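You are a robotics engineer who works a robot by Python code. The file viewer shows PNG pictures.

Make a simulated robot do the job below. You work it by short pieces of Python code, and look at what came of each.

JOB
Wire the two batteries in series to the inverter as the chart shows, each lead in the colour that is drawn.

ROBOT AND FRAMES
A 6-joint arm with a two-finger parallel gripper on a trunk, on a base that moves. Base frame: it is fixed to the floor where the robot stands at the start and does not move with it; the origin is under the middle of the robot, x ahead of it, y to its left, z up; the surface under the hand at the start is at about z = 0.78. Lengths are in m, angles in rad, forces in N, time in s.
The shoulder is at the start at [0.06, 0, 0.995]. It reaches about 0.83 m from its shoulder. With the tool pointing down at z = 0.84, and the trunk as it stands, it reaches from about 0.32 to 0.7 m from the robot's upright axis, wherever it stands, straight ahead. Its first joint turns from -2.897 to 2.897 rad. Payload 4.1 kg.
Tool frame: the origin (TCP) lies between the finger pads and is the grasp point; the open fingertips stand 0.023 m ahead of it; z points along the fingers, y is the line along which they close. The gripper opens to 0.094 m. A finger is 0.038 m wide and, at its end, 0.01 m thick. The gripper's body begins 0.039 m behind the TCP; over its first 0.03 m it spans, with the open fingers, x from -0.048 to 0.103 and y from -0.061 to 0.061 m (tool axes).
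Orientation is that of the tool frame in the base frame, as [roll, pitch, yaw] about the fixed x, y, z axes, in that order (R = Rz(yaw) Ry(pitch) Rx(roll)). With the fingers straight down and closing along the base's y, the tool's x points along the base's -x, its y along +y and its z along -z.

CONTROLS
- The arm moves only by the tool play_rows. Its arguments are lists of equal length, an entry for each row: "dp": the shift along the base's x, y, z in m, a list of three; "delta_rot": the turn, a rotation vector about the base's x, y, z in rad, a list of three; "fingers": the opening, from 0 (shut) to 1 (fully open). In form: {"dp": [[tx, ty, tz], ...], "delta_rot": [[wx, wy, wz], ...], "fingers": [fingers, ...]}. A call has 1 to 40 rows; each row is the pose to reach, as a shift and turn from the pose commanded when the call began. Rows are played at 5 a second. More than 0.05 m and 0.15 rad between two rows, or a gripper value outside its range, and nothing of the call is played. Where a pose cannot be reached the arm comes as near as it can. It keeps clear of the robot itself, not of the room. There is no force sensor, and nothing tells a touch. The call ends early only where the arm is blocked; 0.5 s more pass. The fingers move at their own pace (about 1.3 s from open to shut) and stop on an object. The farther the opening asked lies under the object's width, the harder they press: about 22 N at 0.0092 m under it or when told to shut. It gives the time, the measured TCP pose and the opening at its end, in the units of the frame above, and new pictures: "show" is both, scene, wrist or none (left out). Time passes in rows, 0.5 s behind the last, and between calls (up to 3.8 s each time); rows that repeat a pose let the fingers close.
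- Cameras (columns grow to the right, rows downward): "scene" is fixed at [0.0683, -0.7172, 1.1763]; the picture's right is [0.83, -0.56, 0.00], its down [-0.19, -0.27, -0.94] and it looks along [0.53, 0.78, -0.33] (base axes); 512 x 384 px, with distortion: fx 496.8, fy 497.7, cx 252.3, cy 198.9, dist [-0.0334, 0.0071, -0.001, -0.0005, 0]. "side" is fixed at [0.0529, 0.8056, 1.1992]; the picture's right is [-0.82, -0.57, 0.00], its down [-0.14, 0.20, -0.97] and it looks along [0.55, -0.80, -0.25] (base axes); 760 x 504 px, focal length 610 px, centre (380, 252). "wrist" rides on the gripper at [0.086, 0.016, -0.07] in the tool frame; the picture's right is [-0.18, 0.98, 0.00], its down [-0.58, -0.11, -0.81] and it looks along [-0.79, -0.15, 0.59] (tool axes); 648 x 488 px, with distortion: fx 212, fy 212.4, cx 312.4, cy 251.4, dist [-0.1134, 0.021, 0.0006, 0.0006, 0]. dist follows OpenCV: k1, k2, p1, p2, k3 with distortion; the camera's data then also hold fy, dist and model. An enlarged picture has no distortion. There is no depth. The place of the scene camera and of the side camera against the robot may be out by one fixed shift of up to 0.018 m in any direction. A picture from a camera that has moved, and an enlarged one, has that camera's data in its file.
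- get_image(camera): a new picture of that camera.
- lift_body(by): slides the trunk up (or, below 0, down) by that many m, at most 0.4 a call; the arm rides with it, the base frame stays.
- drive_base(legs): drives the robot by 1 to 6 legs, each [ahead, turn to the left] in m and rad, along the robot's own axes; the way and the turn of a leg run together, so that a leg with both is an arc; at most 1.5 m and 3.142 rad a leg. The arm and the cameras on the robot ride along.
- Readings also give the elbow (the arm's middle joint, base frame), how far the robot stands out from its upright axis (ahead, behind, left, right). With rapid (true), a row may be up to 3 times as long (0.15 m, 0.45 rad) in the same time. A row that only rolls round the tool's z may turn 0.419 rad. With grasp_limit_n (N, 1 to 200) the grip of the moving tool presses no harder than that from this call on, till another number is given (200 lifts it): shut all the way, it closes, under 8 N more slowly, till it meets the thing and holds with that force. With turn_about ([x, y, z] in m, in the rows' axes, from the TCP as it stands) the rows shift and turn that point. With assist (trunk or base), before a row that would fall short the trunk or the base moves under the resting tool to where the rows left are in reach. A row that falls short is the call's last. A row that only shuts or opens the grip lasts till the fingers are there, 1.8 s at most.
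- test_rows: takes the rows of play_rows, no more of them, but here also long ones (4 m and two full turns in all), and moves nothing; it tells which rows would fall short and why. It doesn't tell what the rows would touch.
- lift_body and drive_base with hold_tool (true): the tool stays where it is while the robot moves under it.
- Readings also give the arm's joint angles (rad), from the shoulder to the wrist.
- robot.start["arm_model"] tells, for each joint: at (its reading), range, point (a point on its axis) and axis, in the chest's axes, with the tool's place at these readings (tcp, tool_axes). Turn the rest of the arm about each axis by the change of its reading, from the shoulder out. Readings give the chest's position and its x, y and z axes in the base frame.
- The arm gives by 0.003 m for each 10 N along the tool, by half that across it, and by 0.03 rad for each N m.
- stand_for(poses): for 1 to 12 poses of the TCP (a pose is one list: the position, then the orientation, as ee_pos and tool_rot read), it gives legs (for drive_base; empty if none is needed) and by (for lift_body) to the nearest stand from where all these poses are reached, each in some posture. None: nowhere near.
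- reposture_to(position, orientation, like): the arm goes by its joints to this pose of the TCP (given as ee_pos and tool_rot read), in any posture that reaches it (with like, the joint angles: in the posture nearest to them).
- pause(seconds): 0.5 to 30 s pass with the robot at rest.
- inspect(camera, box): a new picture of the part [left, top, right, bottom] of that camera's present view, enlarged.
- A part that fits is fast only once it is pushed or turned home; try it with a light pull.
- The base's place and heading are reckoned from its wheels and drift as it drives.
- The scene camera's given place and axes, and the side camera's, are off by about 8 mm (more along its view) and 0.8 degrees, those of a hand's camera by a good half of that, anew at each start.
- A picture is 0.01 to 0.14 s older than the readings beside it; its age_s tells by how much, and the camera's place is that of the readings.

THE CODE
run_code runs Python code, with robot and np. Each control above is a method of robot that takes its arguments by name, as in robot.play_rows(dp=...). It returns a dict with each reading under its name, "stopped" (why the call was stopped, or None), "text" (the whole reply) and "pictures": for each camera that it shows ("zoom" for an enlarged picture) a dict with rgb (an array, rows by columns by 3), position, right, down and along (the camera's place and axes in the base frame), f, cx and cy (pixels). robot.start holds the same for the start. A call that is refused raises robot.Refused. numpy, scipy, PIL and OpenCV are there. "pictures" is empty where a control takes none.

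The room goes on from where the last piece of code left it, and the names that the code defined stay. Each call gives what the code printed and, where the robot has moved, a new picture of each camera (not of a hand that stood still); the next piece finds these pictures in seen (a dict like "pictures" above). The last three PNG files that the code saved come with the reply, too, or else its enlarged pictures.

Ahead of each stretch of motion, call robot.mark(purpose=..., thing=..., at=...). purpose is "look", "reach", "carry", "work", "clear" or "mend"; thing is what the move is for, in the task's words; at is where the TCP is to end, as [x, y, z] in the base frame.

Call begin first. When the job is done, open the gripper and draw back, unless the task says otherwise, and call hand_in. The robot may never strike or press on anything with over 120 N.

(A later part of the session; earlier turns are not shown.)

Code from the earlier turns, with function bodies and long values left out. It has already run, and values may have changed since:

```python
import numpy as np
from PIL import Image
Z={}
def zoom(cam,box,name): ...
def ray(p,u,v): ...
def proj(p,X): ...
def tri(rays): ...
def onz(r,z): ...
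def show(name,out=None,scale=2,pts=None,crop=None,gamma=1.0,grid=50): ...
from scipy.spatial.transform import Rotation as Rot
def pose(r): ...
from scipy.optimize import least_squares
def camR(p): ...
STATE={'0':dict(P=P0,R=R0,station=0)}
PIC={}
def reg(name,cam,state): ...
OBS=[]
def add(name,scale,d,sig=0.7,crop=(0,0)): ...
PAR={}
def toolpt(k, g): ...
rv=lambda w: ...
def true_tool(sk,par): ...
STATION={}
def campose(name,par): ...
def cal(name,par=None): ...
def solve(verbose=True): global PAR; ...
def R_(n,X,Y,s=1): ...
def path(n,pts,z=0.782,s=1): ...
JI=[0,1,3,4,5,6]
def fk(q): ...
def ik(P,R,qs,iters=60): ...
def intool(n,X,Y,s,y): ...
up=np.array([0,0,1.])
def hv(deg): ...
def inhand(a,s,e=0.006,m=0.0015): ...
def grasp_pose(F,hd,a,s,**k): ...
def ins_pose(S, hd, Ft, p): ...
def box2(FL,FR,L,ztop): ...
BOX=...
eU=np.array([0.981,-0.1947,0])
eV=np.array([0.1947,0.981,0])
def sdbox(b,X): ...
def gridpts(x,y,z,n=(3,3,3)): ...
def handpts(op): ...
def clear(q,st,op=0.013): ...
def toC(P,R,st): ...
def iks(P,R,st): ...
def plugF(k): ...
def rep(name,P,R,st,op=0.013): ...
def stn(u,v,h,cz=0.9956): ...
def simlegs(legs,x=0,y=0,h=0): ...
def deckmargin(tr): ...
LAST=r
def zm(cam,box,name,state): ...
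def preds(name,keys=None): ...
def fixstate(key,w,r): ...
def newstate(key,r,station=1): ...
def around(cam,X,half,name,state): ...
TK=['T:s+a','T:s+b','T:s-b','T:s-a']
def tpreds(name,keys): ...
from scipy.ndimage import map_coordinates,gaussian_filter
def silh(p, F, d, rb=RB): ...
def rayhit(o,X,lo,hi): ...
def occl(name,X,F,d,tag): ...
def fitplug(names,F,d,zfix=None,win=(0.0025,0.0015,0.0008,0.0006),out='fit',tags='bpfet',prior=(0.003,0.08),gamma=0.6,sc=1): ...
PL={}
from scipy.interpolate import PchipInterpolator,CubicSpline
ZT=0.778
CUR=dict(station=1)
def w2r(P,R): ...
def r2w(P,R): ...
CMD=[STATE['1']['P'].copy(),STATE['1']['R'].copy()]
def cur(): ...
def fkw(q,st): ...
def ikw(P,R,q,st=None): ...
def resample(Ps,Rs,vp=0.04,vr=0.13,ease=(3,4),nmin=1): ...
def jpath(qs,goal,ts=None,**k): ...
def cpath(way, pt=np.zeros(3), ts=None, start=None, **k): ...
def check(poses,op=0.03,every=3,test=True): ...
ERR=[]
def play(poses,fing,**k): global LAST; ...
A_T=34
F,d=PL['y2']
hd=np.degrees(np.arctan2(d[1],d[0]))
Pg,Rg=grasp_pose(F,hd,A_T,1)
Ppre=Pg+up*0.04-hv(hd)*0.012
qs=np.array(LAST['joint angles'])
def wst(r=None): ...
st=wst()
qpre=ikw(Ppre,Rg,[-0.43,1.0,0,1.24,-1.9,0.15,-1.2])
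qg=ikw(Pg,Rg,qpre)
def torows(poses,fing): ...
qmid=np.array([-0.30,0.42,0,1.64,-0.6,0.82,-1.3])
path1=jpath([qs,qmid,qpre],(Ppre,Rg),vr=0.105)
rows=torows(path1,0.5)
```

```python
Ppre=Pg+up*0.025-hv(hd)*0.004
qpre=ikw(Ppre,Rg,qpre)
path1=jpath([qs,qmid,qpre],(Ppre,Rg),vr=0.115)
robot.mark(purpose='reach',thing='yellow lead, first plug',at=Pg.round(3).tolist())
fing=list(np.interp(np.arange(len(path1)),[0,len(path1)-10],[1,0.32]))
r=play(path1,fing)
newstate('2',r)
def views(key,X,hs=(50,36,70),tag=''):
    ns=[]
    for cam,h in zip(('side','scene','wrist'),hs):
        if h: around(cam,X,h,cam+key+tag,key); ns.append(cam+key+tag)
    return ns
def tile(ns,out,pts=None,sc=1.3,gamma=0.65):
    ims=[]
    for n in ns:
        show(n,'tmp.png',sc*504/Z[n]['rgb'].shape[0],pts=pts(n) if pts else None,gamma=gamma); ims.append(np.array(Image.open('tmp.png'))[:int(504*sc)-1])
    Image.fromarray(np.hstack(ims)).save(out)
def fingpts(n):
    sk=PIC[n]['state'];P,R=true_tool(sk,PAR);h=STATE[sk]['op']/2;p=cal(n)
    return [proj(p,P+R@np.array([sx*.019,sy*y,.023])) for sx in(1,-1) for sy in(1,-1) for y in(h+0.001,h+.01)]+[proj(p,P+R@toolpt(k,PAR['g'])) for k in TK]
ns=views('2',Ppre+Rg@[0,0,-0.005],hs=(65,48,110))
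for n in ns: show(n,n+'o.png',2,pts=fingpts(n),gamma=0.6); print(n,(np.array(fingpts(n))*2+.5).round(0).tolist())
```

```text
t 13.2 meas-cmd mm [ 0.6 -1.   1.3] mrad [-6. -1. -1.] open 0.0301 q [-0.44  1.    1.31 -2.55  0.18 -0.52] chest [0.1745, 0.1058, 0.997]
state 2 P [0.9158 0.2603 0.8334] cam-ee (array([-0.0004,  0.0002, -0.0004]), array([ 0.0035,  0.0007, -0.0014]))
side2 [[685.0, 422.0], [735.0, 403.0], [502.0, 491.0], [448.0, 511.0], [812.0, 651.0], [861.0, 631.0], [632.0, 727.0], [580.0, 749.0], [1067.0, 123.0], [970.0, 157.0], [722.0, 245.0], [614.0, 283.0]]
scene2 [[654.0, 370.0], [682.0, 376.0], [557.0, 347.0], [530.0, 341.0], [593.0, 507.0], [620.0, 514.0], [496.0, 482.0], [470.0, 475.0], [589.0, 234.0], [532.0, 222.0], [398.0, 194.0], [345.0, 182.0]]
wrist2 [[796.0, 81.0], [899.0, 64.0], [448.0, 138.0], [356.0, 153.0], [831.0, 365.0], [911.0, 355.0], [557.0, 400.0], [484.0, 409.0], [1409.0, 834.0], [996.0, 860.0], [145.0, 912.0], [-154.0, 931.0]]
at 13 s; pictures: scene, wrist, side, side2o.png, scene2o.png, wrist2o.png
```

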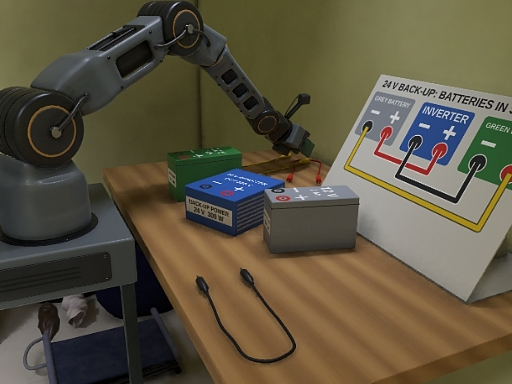

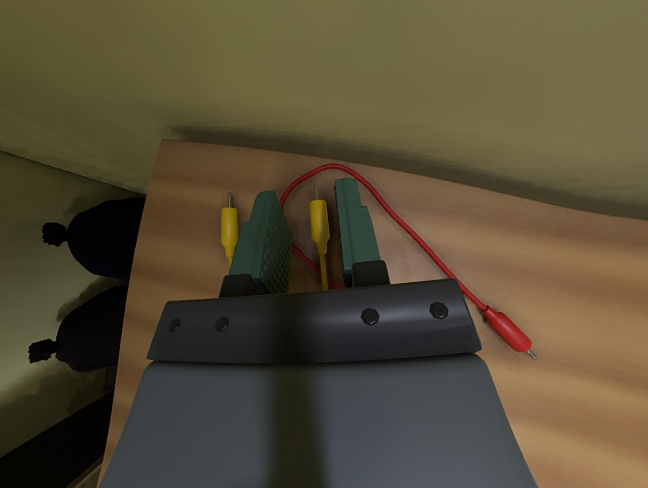

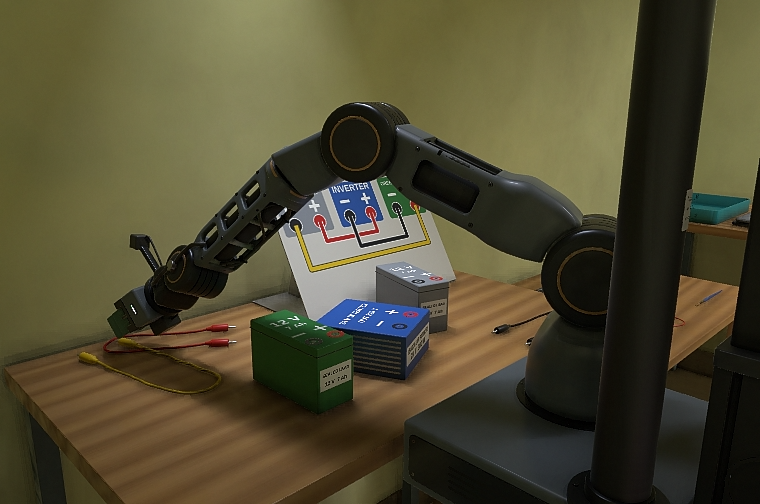

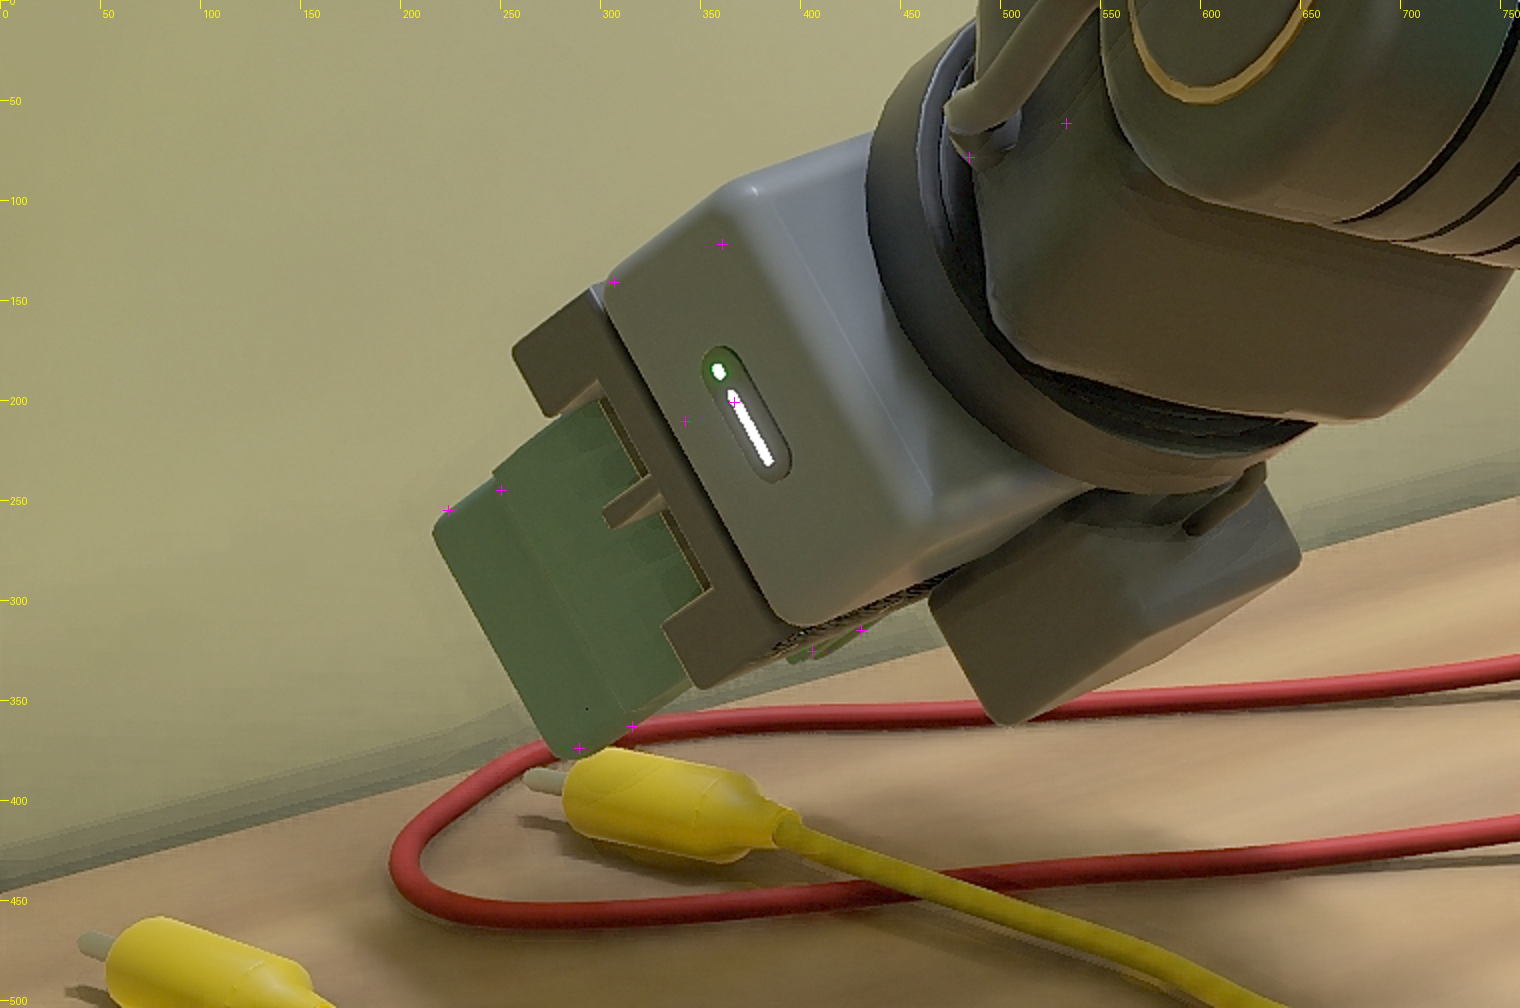

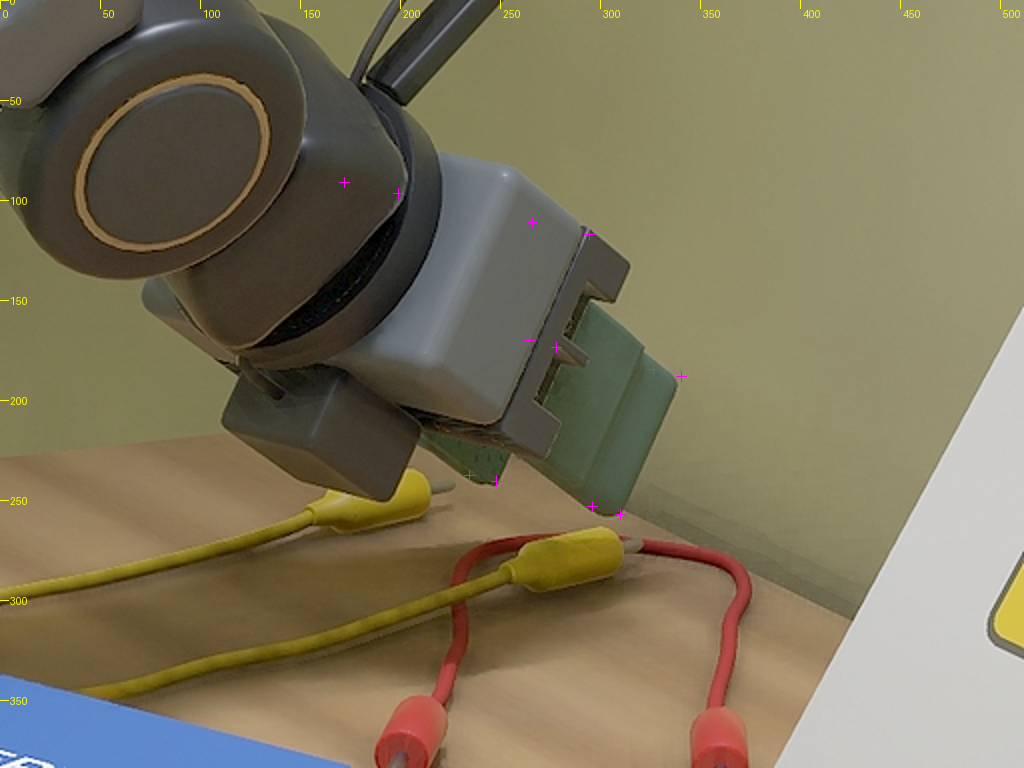

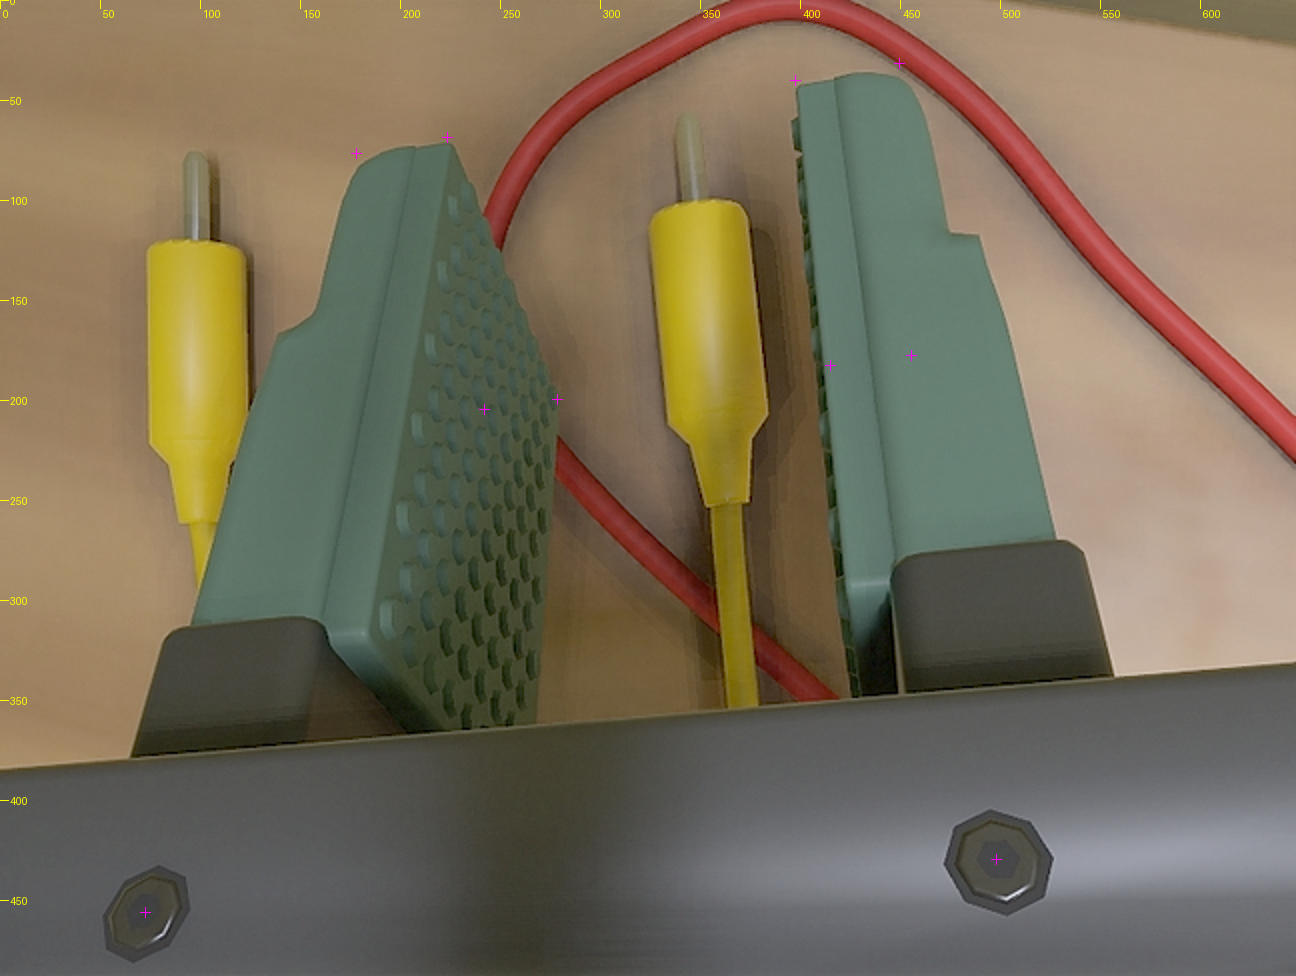

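```python
PAR['pt:H:led']=np.array([0.01,-0.051,-0.068])
add('side2',2,{'H:led':(718,371)},0.7); add('g_scene',1.5,{'H:led':(437,11)},0.7); add('g1scene',2,{'H:led':(628,4)},1.2)
def plugobs(k,names,F,d,sig=0.00015,zfix=None):
    for n in names:
        f_,d_=fitplug([n],F,d,out='tmpfit',prior=(0.004,0.05),win=(0.003,0.002,0.001,0.0006)); p=cal(n)
        for tag,s in(('A',0.008),('B',-0.024)):
            X=f_+d_*s; uv=proj(p,X); OBS.append((n,k+tag,uv[0],uv[1],max(0.4,sig*p['f']/((X-p['position'])@p['along']))))
            PAR.setdefault('pt:'+k+tag,F+d*s)
plugobs('y2',['yz','yz2','w1c'],*PL['y2'],sig=0.0003); plugobs('y1',['yz','yz2','w1c'],*PL['y1'],sig=0.0003)
add('wrist2',2,{'y2tip':(685,112),'y2end':(727,503),'y1tip':(195,151),'y1end':(198,522)},1.5)
add('W2',1,{'r2tip':(536,358),'r2end':(486,311)},1.2)
SD=solve(False)
for k in('y2','y1'):
    A,B=PAR['pt:'+k+'A'],PAR['pt:'+k+'B'];d=(A-B)/np.linalg.norm(A-B);PL[k]=(A-0.008*d,d)
    plugobs(k,['wrist2'],*PL[k])
SD=solve(False)
for k in['base:1','wrist','st:2','zt','zb','pt:y2A','pt:y2B','pt:y1A','pt:y1B','pt:H:led','pt:gr+']: print(k,PAR[k].round(4),(SD[k]*1000).round(1))
for k in('y2','y1'):
    A,B=PAR['pt:'+k+'A'],PAR['pt:'+k+'B'];d=(A-B)/np.linalg.norm(A-B);PL[k]=(A-0.008*d,d)
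PL['y2']=fitplug(['side2','scene2','wrist2'],*PL['y2'],out='fit')
for n in ns[:2]: show(n,n+'o.png',2,pts=fingpts(n),gamma=0.6)
```

```text
F [0.9491 0.2682 0.7855] d [ 0.987  0.16  -0.024] hd 9.2 {'yz': (50, 0.08)}
F [0.9501 0.2667 0.7848] d [ 0.991  0.132 -0.035] hd 7.6 {'yz2': (51, 0.07)}
F [0.9547 0.269  0.7821] d [ 0.993  0.122 -0.   ] hd 7.0 {'w1c': (51, 0.04)}
F [0.9461 0.3378 0.7846] d [0.998 0.065 0.001] hd 3.7 {'yz': (49, 0.03)}
F [0.9451 0.3371 0.7849] d [0.999 0.053 0.005] hd 3.0 {'yz2': (51, 0.07)}
F [0.9487 0.3393 0.7829] d [0.999 0.053 0.007] hd 3.1 {'w1c': (50, 0.02)}
rms 0.54 its 4
  out s4 yTR [0.6 2.3]
  out w1 gBL [-3.8 -1.2]
  out w1 yBL [0.7 2.3]
F [0.9477 0.2649 0.7861] d [ 0.989  0.147 -0.029] hd 8.5 {'wrist2': (57, 0.08)}
F [0.9436 0.3365 0.7842] d [0.999 0.051 0.017] hd 2.9 {'wrist2': (46, 0.05)}
rms 0.55 its 1
  out w1 gBL [-3.1 -1.3]
base:1 [-0.0009  0.0028 -0.0025] [0.7 0.9 1.9]
wrist [-0.0033  0.0011  0.0033  0.0017 -0.0084  0.0055] [0.4 0.2 0.5 1.  1.7 1.2]
st:2 [-0.     -0.     -0.0002 -0.0001 -0.0005  0.0002] [0.4 0.4 0.4 1.4 1.5 1.3]
zt [0.781] [0.7]
zb [0.8742] [0.5]
pt:y2A [0.9553 0.2661 0.7868] [1.  1.2 0.7]
pt:y2B [0.9236 0.2615 0.7878] [1.  1.1 0.7]
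pt:y1A [0.9506 0.3356 0.787 ] [1.1 1.2 0.7]
pt:y1B [0.919  0.3337 0.7869] [1.1 1.1 0.6]
pt:H:led [ 0.0064 -0.0489 -0.0754] [0.3 0.4 0.5]
pt:gr+ [0.5395 0.2001 0.8742] [0.7 0.7 0.5]
F [0.9473 0.2649 0.787 ] d [ 0.989  0.144 -0.035] hd 8.3 {'side2': (45, 0.1), 'scene2': (49, 0.04), 'wrist2': (56, 0.07)}
at 13 s; pictures: fit.png, side2o.png, scene2o.png
```

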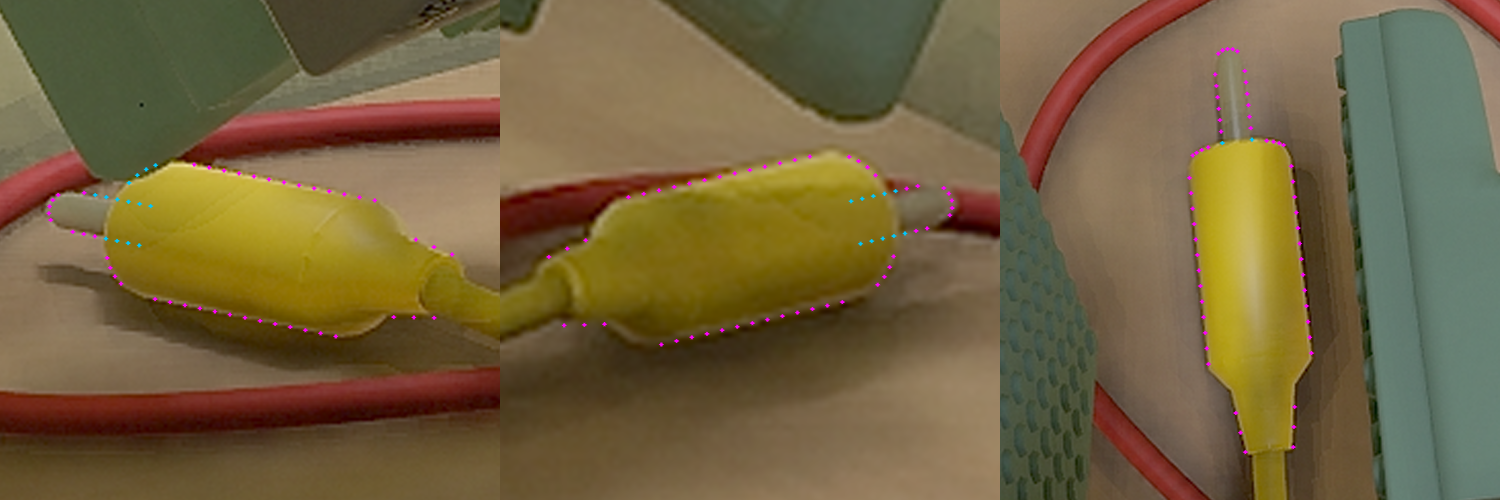

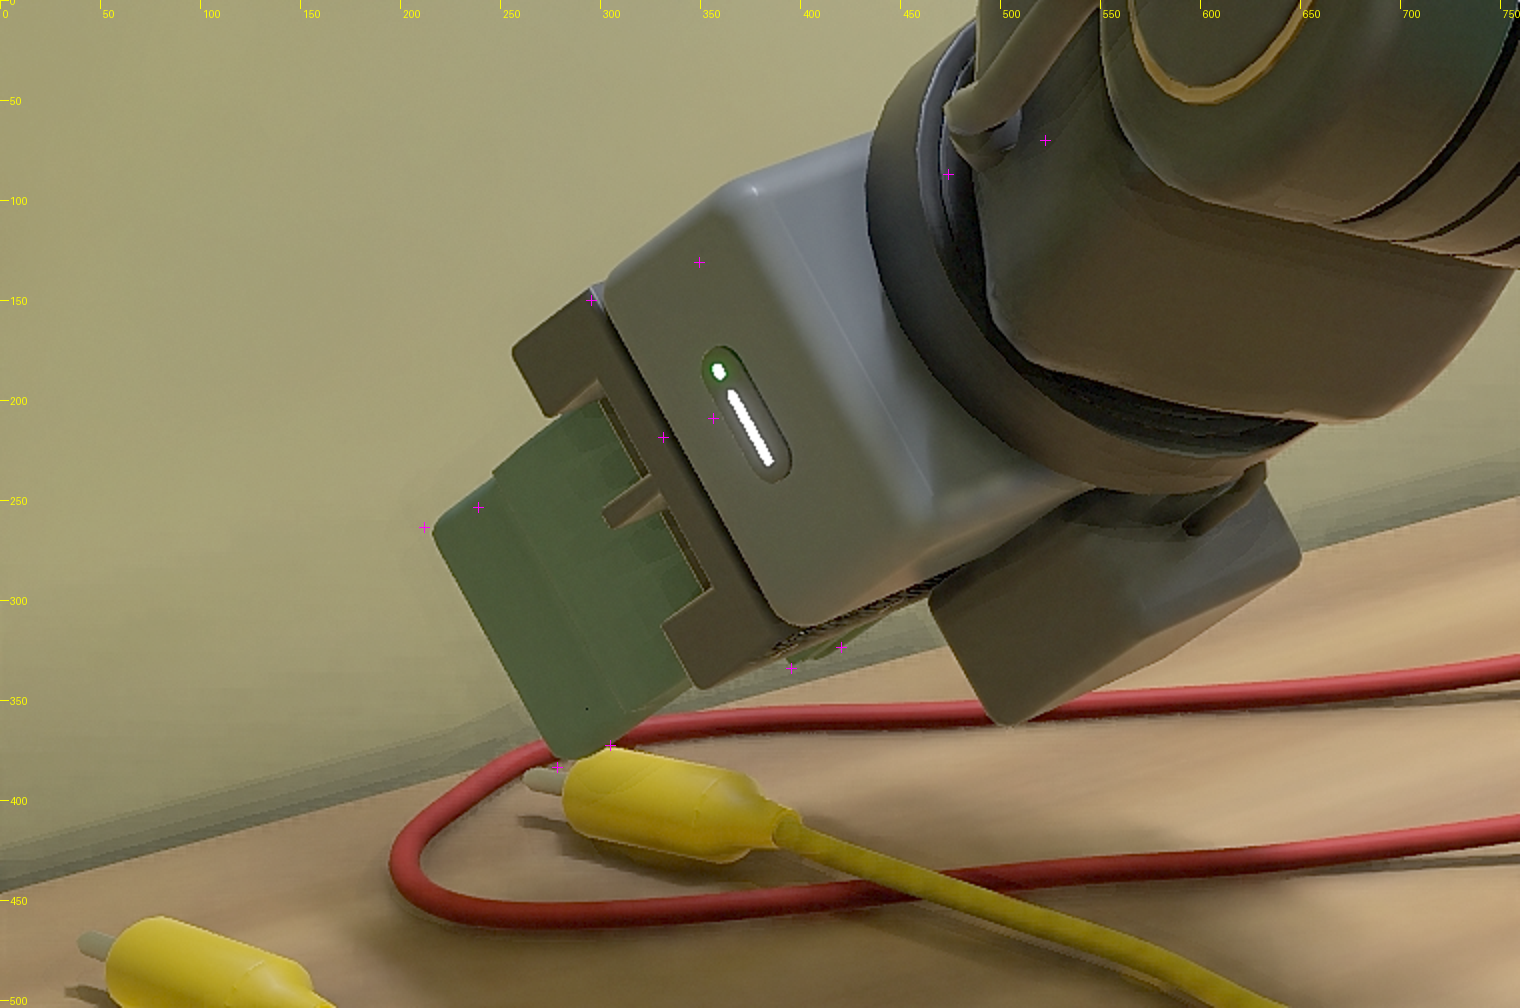

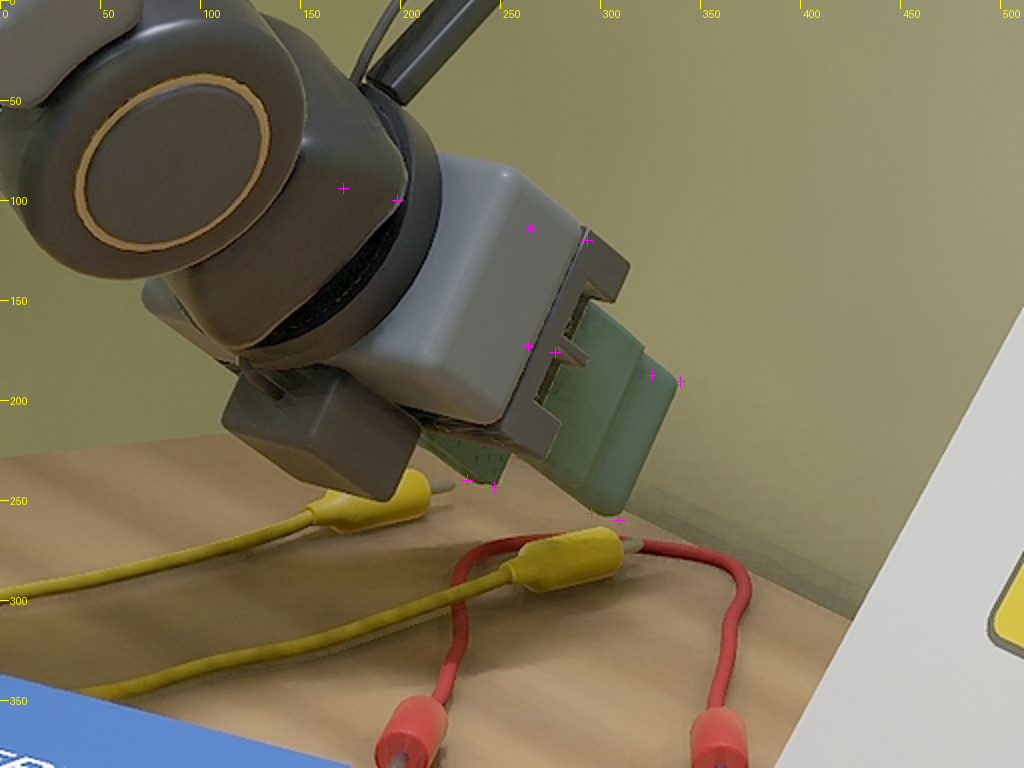

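```python
ZT=0.7805; BOX['table']=(eU*(0.359+0.285)+eV*0.145+up*(ZT-0.016),)+BOX['table'][1:]
F,d=PL['y2'];hd=np.degrees(np.arctan2(d[1],d[0])); lat=hv(hd+90)
for X,Y in[(830,695),(715,612),(620,515),(560,450),(495,225),(530,150)]:
    Q=onz(R_('wrist2',X,Y,2),ZT+0.002)-F; print((Q@hv(hd)).round(4),(Q@lat).round(4))
for X,Y in[(880,890),(700,910),(560,917),(450,905),(408,870)]:
    Q=onz(R_('side2',X,Y,2),ZT+0.002)-F; print('s',(Q@hv(hd)).round(4),(Q@lat).round(4))
Pg,Rg=grasp_pose(F,hd,A_T,1,e=0.0062,m=0.001); print(Pg,true_tool('2',PAR)[0],cur()[0])
```

```text
-0.0639 -0.0102
-0.0517 0.0037
-0.0375 0.0151
-0.0278 0.0225
0.0041 0.0283
0.0137 0.0223
s -0.0546 -0.0
s -0.0378 0.0164
s -0.0226 0.027
s -0.0057 0.031
s 0.0097 0.0251
[0.91692173 0.26051221 0.80943509] [0.91527103 0.26121364 0.83324362] [0.91491636 0.26211677 0.832252  ]
at 13 s; pictures: none, as the robot has not moved
```

```python
def bias(key):
    P,R=true_tool(key,PAR); Pc,Rc=cur(); return P-Pc,R@Rc.T
def unb(P,R,b): return P-b[0],b[1].T@R
b=bias('2'); b=(b[0],np.eye(3))
tgt=unb(Pg,Rg,b)
path2=cpath([(tgt[0]+up*0.011,tgt[1]),tgt],vp=0.008,ease=(1,3))
print(len(path2))
r=play(path2,0.215)
newstate('3',r)
ns=views('3',F-0.01*d+up*0.008,hs=(50,36,70))
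Ff,df=fitplug(ns,F,d,out='fit')
P,R=true_tool('3',PAR); print('in hand',(R.T@(Ff-P)).round(4),(R.T@df).round(3),'want',inhand(A_T,1,e=0.0062,m=0.001))
print('C1 z',(P+R@[-0.019,0,0.023])[2])
tile(ns,'v.png',fingpts,sc=1.0)
```

```text
5
t 14.5 meas-cmd mm [-0.3 -1.  -0.6] mrad [-6. -4. -0.] open 0.02 q [-0.44  1.06  1.28 -2.63  0.2  -0.44] chest [0.1745, 0.1058, 0.997]
state 3 P [0.9172 0.2596 0.8087] cam-ee (array([0.0007, 0.0001, 0.0019]), array([ 0.0004,  0.0029, -0.0017]))
F [0.9465 0.264  0.7876] d [ 0.988  0.147 -0.048] hd 8.4 {'side3': (0, 0.0), 'scene3': (9, 0.23), 'wrist3': (43, 0.09)}
in hand [-0.0008  0.0007  0.0367] [ 0.518 -0.004  0.855] want (array([-0.0014183 ,  0.        ,  0.03797853]), array([0.5591929 , 0.        , 0.82903757]))
C1 z 0.7801326188698766
at 14 s; pictures: scene, wrist, side, fit.png, tmp.png
```

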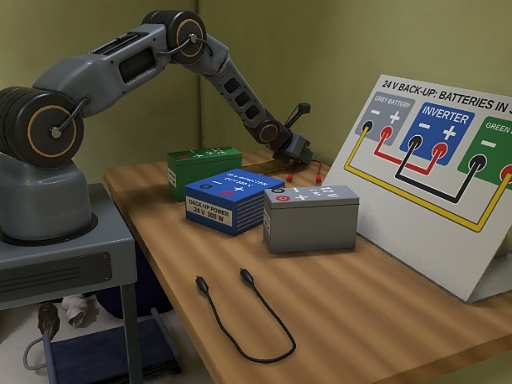

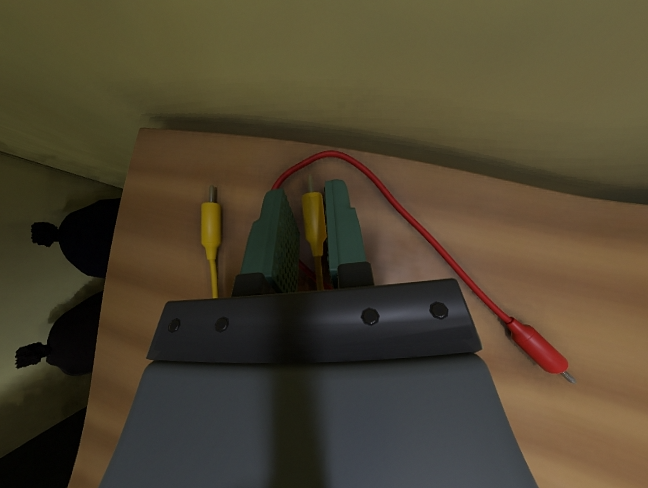

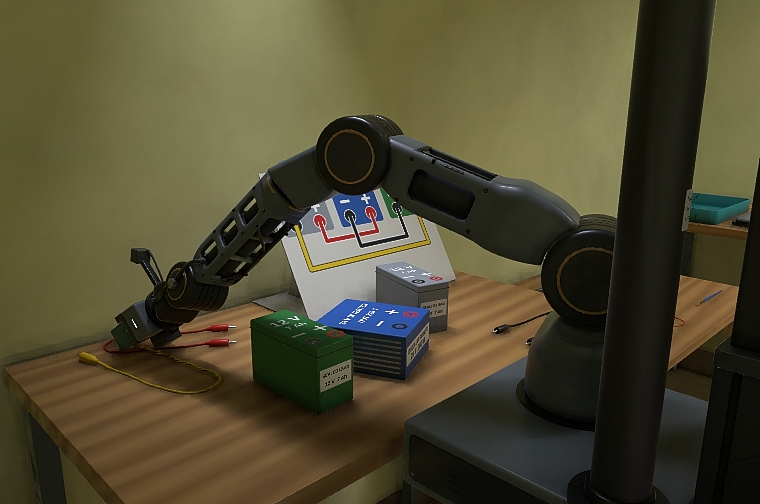

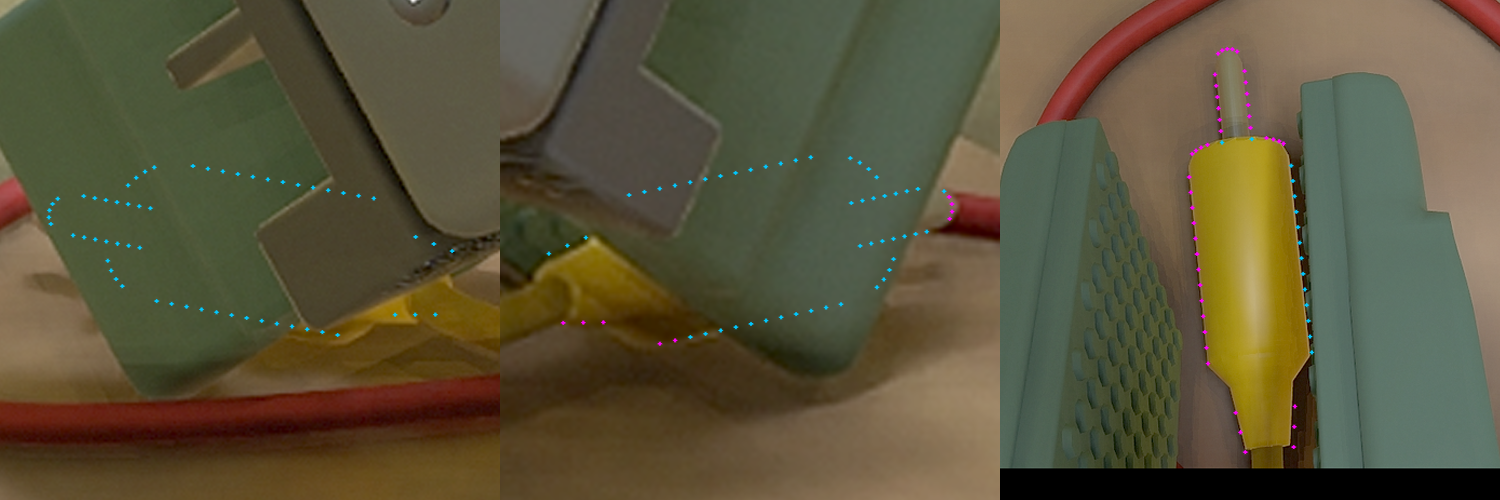

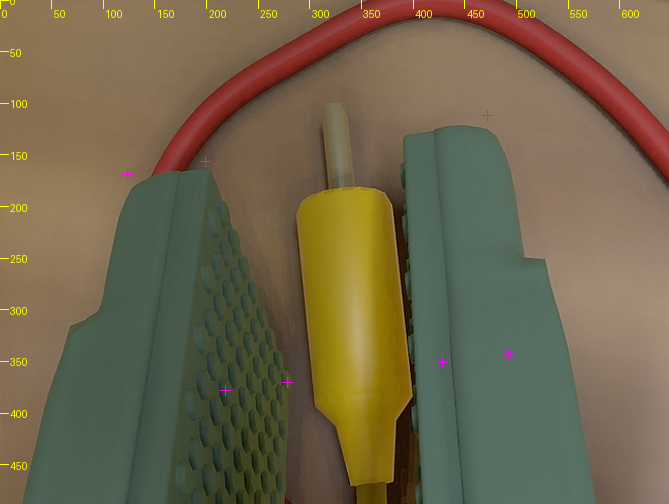

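```python
from scipy.spatial.transform import Slerp
def sl(Ra,Rb,f): return rv(f*Rot.from_matrix(Rb@Ra.T).as_rotvec())@Ra
def carry(Ft,Fs,fs,Rend,start=None,**k):
    P0_,R0_=start or cur(); way=[]
    for X,f in zip(Fs,fs):
        R=sl(R0_,Rend,f); way.append((np.array(X)-R@Ft,R))
    return cpath(way,pt=Ft,start=start,**k)
SK={k:PAR['pt:'+k].copy() for k in['gr+','gr-','in+','in-','gy+','gy-']}
Ft=np.array([-0.0008,0,0.0367]);pt_=np.array([0.522,0,0.853])
Pi,Ri=ins_pose(SK['gr+'],90,Ft,pt_)
print(np.degrees(Rot.from_matrix(Ri@cur()[1].T).magnitude()))
Fc=cur()[0]+cur()[1]@Ft
path3=carry(Ft,[Fc+[-0.006,0,0.035],(0.86,0.27,0.895),(0.72,0.265,0.93),(0.59,0.225,0.927),SK['gr+']+up*0.028],[0.0,0.2,0.6,0.93,1],Ri,vp=0.028,vr=0.1)
print(len(path3));check(path3,op=0.013,every=2)
```

```text
123.56099040554939
28
0 [0.916 0.261 0.815] [-0.44  1.05  1.29 -2.63  0.19 -0.44]  [(0.006, 'fing', 'table'), (0.0228, 'body', 'table')]
2 [0.909 0.262 0.848] [-0.44  0.96  1.34 -2.46  0.16 -0.59]  [(0.0386, 'fing', 'table'), (0.0558, 'body', 'table')]
4 [0.88  0.265 0.891] [-0.47  0.8   1.44 -1.31  0.14 -1.56]  [(0.079, 'fing', 'table'), (0.0869, 'cam', 'wall')]
6 [0.841 0.267 0.919] [-0.49  0.66  1.55 -0.73  0.23 -1.96]  [(0.0973, 'body', 'green'), (0.1063, 'fing', 'table')]
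8 [0.813 0.267 0.935] [-0.5   0.58  1.6  -0.42  0.34 -2.09]  [(0.0909, 'body', 'green'), (0.1193, 'fing', 'green')]
10 [0.785 0.266 0.947] [-0.5   0.51  1.64 -0.23  0.45 -2.11]  [(0.0917, 'body', 'green'), (0.1049, 'fing', 'green')]
12 [0.757 0.264 0.957] [-0.5   0.44  1.69 -0.07  0.55 -2.09]  [(0.0902, 'fing', 'green'), (0.095, 'body', 'green')]
14 [0.728 0.26  0.963] [-0.48  0.38  1.74  0.06  0.64 -2.06]  [(0.0772, 'fing', 'green'), (0.1051, 'body', 'green')]
16 [0.698 0.256 0.965] [-0.46  0.32  1.81  0.19  0.7  -2.02]  [(0.0677, 'fing', 'green'), (0.1112, 'body', 'green')]
18 [0.667 0.245 0.964] [-0.42  0.26  1.9   0.32  0.76 -2.  ]  [(0.0618, 'fing', 'green'), (0.1095, 'body', 'green')]
20 [0.634 0.231 0.963] [-0.36  0.19  2.01  0.46  0.82 -1.99]  [(0.0593, 'fing', 'green'), (0.1076, 'body', 'green')]
22 [0.601 0.213 0.96 ] [-0.29  0.13  2.12  0.58  0.88 -2.  ]  [(0.0568, 'fing', 'green'), (0.1069, 'fing', 'inv')]
24 [0.564 0.194 0.949] [-0.21  0.07  2.25  0.67  0.91 -2.04]  [(0.0463, 'fing', 'green'), (0.0924, 'fing', 'inv')]
26 [0.543 0.183 0.936] [-0.16  0.05  2.33  0.71  0.91 -2.1 ]  [(0.0345, 'fing', 'green'), (0.0779, 'fing', 'inv')]
27 [0.539 0.18  0.933] [-0.14  0.05  2.35  0.72  0.91 -2.11]  [(0.0327, 'fing', 'green'), (0.075, 'fing', 'inv')]
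every row is in reach
at 14 s; pictures: scene, wrist, side
```

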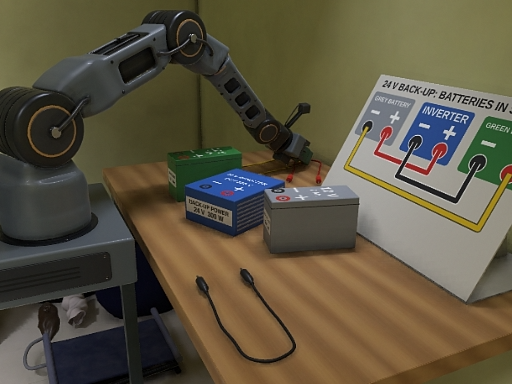

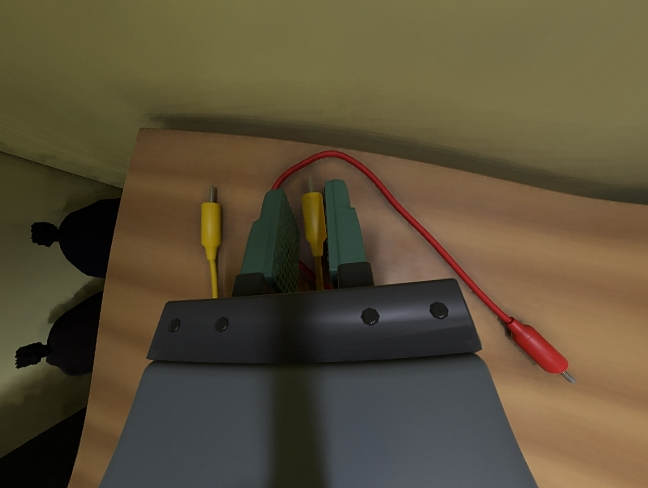

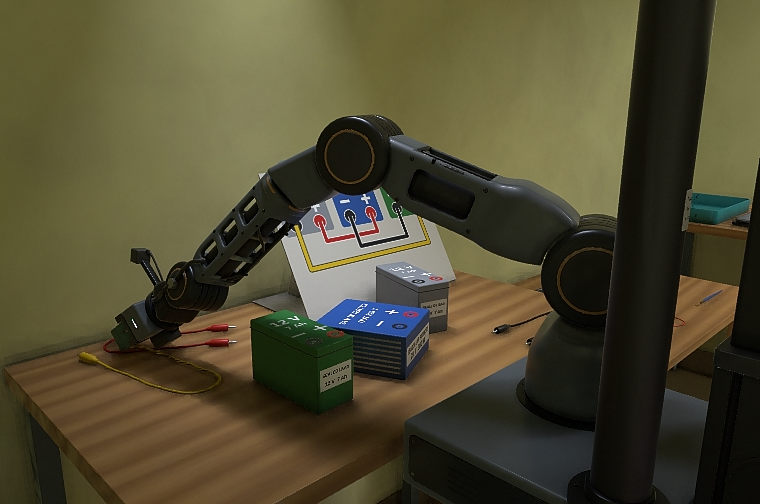

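```python
_res=resample
def resample(Ps,Rs,vp=0.04,vr=0.13,ease=(3,4),nmin=1,vq=0.28,q0=None):
    st=wst(); q=np.array(LAST['joint angles']) if q0 is None else q0; Q=[]
    for P,R in zip(Ps,Rs):
        q,e=ik(*toC(P,R,st),q,30); Q.append(q)
    ds=[max(np.linalg.norm(Ps[i+1]-Ps[i])/vp,np.linalg.norm(Rot.from_matrix(Rs[i+1]@Rs[i].T).as_rotvec())/vr,np.abs(Q[i+1]-Q[i]).max()/vq if i>1 else 0)+1e-9 for i in range(len(Ps)-1)]
    s=np.r_[0,np.cumsum(ds)]; n=nmin
    while True:
        w=np.array([min(1,(i+1)/(ease[0]+1),(n-i)/(ease[1]+1)) for i in range(n)])
        if w.sum()>=s[-1]: break
        n+=1
    ss=np.cumsum(w)/w.sum()*s[-1]; out=[]
    for x in ss:
        i=min(np.searchsorted(s,x,'right')-1,len(ds)-1); f=(x-s[i])/ds[i]
        out.append((Ps[i]+(Ps[i+1]-Ps[i])*f,sl(Rs[i],Rs[i+1],f)))
    return out
r=play([cur()],0.0)
newstate('4',r)
def held(key,Ft,p,hs=(50,36,70),cams=(0,1,2),**k):
    P,R=true_tool(key,PAR); F=P+R@Ft; ns=views(key,F,hs=hs)
    F,d=fitplug([ns[i] for i in cams],F,R@p,out='fit',**k); Ft=R.T@(F-P);p=R.T@d
    print('in hand',Ft.round(4),p.round(3),'a %.1f'%np.degrees(np.arctan2(p[0],p[2])),'C2 margin %.4f'%((Ft-[0.019*np.sign(p[0]),0,0.023])@p)); return Ft,p,F,d,ns
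o=held('4',Ft,pt_,cams=(2,),prior=(0.001,0.03),sc=1.3)
```

```text
t 15.2 meas-cmd mm [-0.2 -1.  -0.7] mrad [-1.  6. -0.] open 0.0114 q [-0.43  1.06  1.28 -2.63  0.19 -0.44] chest [0.1745, 0.1058, 0.997]
state 4 P [0.9172 0.2593 0.809 ] cam-ee (array([ 0.0006, -0.0004,  0.0025]), array([ 0.0009, -0.0002,  0.0011]))
F [0.9464 0.264  0.7876] d [ 0.989  0.137 -0.048] hd 7.9 {'wrist4': (21, 0.04)}
in hand [-0.0007  0.0006  0.0368] [0.524 0.007 0.852] a 31.6 C2 margin 0.0015
at 15 s; pictures: scene, wrist, side, fit.png
```

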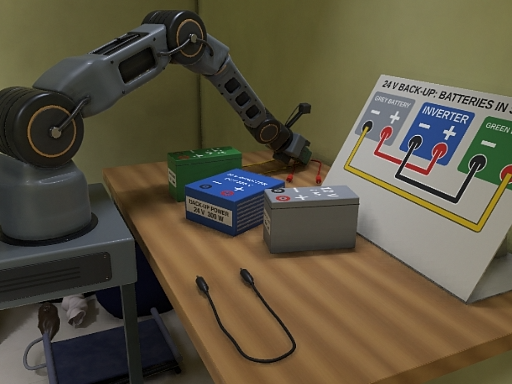

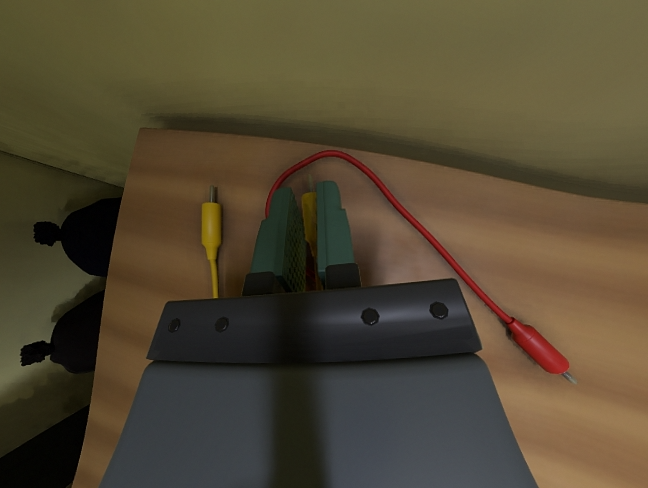

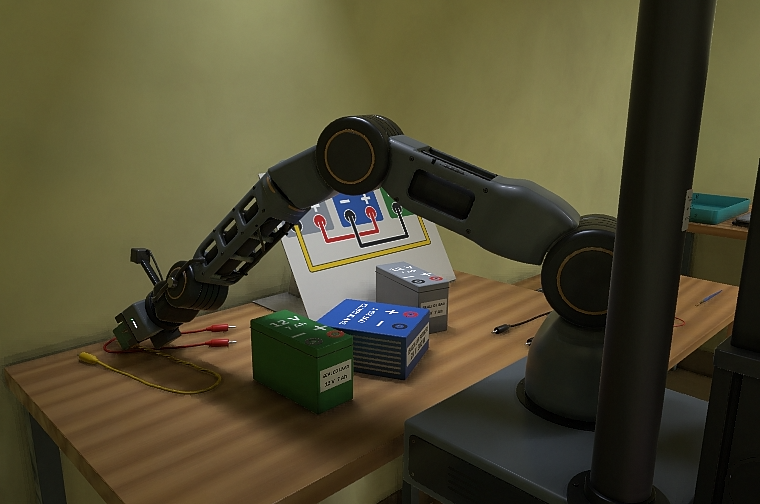

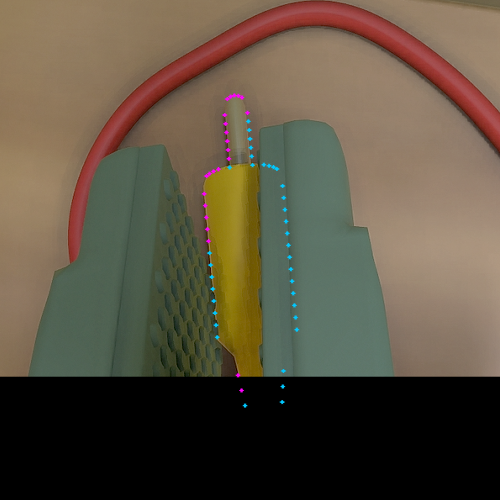

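```python
Fc=cur()[0]+cur()[1]@Ft
path3=carry(Ft,[Fc+[-0.006,0,0.03],(0.86,0.27,0.89),(0.72,0.265,0.928),(0.59,0.225,0.925),SK['gr+']+up*0.026],[0.03,0.24,0.62,0.93,1],Ri,vp=0.028,vr=0.1)
print(len(path3))
robot.mark(purpose='carry',thing='yellow lead, first plug to green battery +',at=Pi.round(3).tolist())
n1=[i for i,(P,R) in enumerate(path3) if P[0]<0.69][0]
r=play(path3[:n1],0.0)
newstate('5',r)
o=held('5',Ft,pt_,sc=1.6)
```

```text
29
t 19.5 meas-cmd mm [-0.3 -1.1  0.9] mrad [ 1. -3. -5.] open 0.0114 q [-0.44  0.32  1.82  0.24  0.73 -2.01] chest [0.1745, 0.1058, 0.997]
state 5 P [0.6945 0.2509 0.964 ] cam-ee (array([ 0.0005, -0.001 ,  0.0009]), array([-0.0013,  0.0019,  0.0036]))
F [0.7022 0.263  0.9281] d [ 0.464 -0.26  -0.847] hd -29.3 {'side5': (36, 0.1), 'scene5': (31, 0.06), 'wrist5': (17, 0.35)}
in hand [-0.0021 -0.0005  0.0383] [0.526 0.015 0.851] a 31.7 C2 margin 0.0019
at 20 s; pictures: scene, wrist, side, fit.png
```

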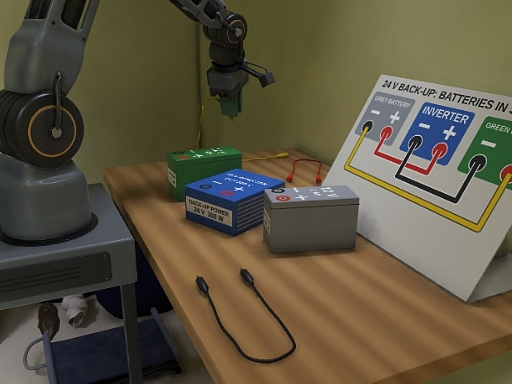

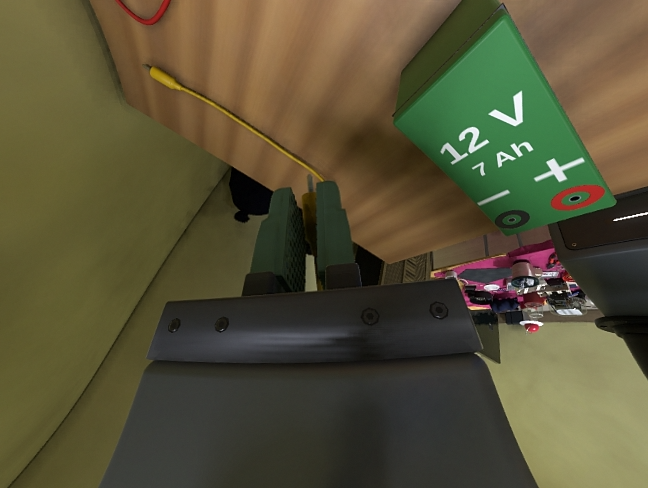

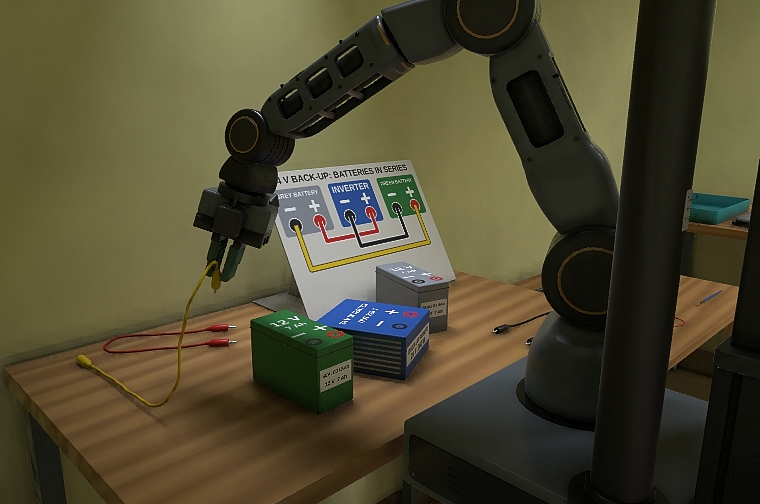

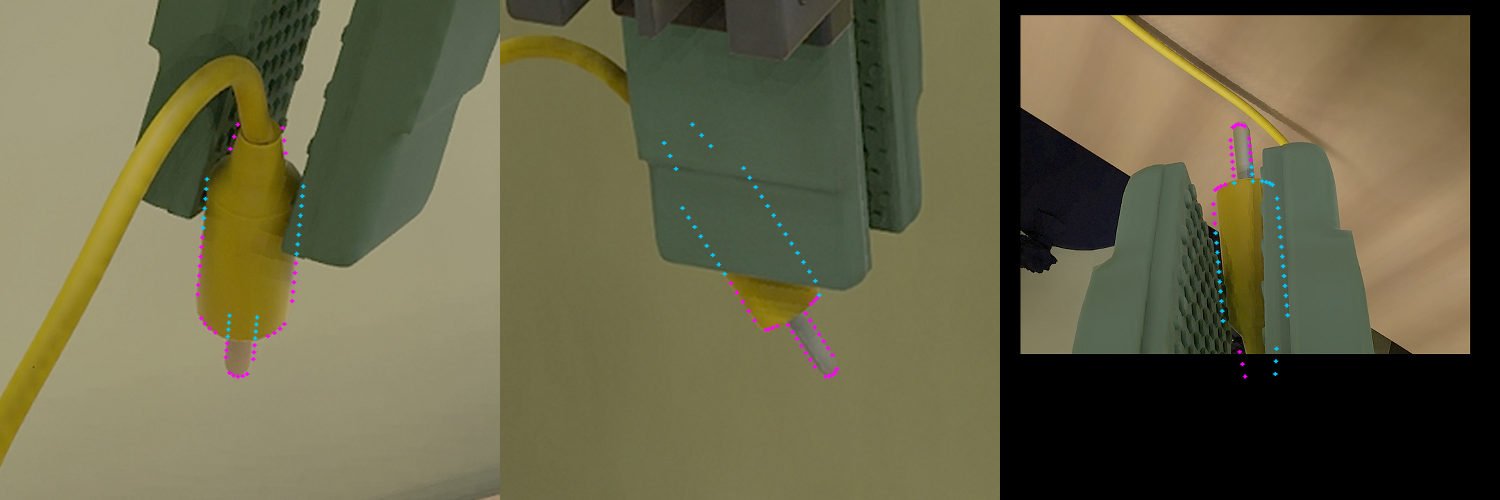

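```python
def fitring(n,S,radii=(0.0125,0.0068),win=(0.002,0.0012,0.0007),addas=None,plug=None,fitr=False):
    p=cal(n); S=np.array(S,float); im=np.stack([gaussian_filter((Z[n]['rgb'][...,c]/255.)**0.6,0.8) for c in range(3)]); H,W=im.shape[1:]; radii=np.array(radii)
    for w in win:
        M=[]
        for ri,rr in enumerate(radii):
            for a in np.linspace(0,2*np.pi,48,endpoint=False):
                e=np.array([np.cos(a),np.sin(a),0]); X=S+rr*e
                if occl(n,X,*(plug or (X+1,up)),'p' if plug else 'b'): continue
                uv=proj(p,X); t2=proj(p,X+1e-4*np.cross(up,e))-uv; n2=np.array([t2[1],-t2[0]])/np.linalg.norm(t2)
                ww=max(1.5,abs((proj(p,X+w*e)-uv)@n2)); ts=np.arange(-ww,ww+.01,0.2); Q=uv[None]+ts[:,None]*n2
                if Q.min()<2 or Q[:,0].max()>W-3 or Q[:,1].max()>H-3: continue
                f=lambda S: np.stack([map_coordinates(im[c],[S[:,1],S[:,0]],order=1) for c in range(3)])
                g=np.linalg.norm(f(Q+n2*.6)-f(Q-n2*.6),axis=0); j=np.argmax(g)
                if g[j]<0.02 or j in(0,len(ts)-1): continue
                M.append((ri,e,Q[j],n2))
        if len(M)<12: print('ring lost',n); return None
        res=lambda x: np.array([(proj(p,np.r_[x[:2],S[2]]+(radii[ri]+x[2+ri])*e)-uv)@n2 for ri,e,uv,n2 in M]+list(x[2:]/(0.01 if fitr else 0.0001)))
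        s=least_squares(res,np.r_[S[:2],0,0],loss='soft_l1',f_scale=0.5,x_scale=0.001); S[:2]=s.x[:2]
        if fitr: radii=radii+s.x[2:]
    uv=proj(p,S); print('ring',n,addas or '',S.round(4),len(M),'med px %.2f'%np.median(np.abs(s.fun[:-2])),radii.round(4) if fitr else '')
    if addas: OBS.append((n,addas,uv[0],uv[1],max(0.35,0.0001*p['f']/((S-p['position'])@p['along']))))
    return S
around('wrist',(SK['gr+']+SK['gr-'])/2,75,'w5s','5')
for k in('gr+','gr-'): fitring('w5s',SK[k],fitr=True,addas=k); print(SK[k].round(4))
r=play(path3[n1:],0.0)
newstate('6',r)
o=held('6',o[0],o[1],sc=1.8)
for n in o[4]: fitring(n,SK['gr+'],fitr=True,plug=(o[2],o[3]))
```

```text
ring w5s gr+ [0.5387 0.1991 0.8742] 96 med px 0.24 [0.012  0.0064]
[0.5395 0.2001 0.8742]
ring w5s gr- [0.5453 0.2366 0.8742] 96 med px 0.15 [0.012  0.0064]
[0.5459 0.2377 0.8742]
t 22.2 meas-cmd mm [-0.3  0.8 -0.3] mrad [-3. -2.  1.] open 0.0114 q [-0.14  0.05  2.35  0.72  0.91 -2.11] chest [0.1745, 0.1058, 0.997]
state 6 P [0.5395 0.1788 0.9308] cam-ee (array([-0.0008, -0.001 ,  0.    ]), array([-0.0006,  0.0005,  0.0029]))
F [0.5387 0.2022 0.8991] d [ 0.004 -0.031 -1.   ] hd -82.8 {'side6': (51, 0.1), 'scene6': (13, 0.01), 'wrist6': (22, 0.12)}
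in hand [-0.0019  0.0001  0.0382] [ 0.545 -0.002  0.838] a 33.1 C2 margin 0.0014
ring side6  [0.5398 0.1998 0.8742] 93 med px 0.22 [0.012  0.0064]
ring scene6  [0.5394 0.2    0.8742] 93 med px 0.30 [0.0121 0.0063]
ring wrist6  [0.5395 0.1994 0.8742] 96 med px 0.42 [0.0121 0.0063]
at 23 s; pictures: scene, wrist, side, fit.png
```

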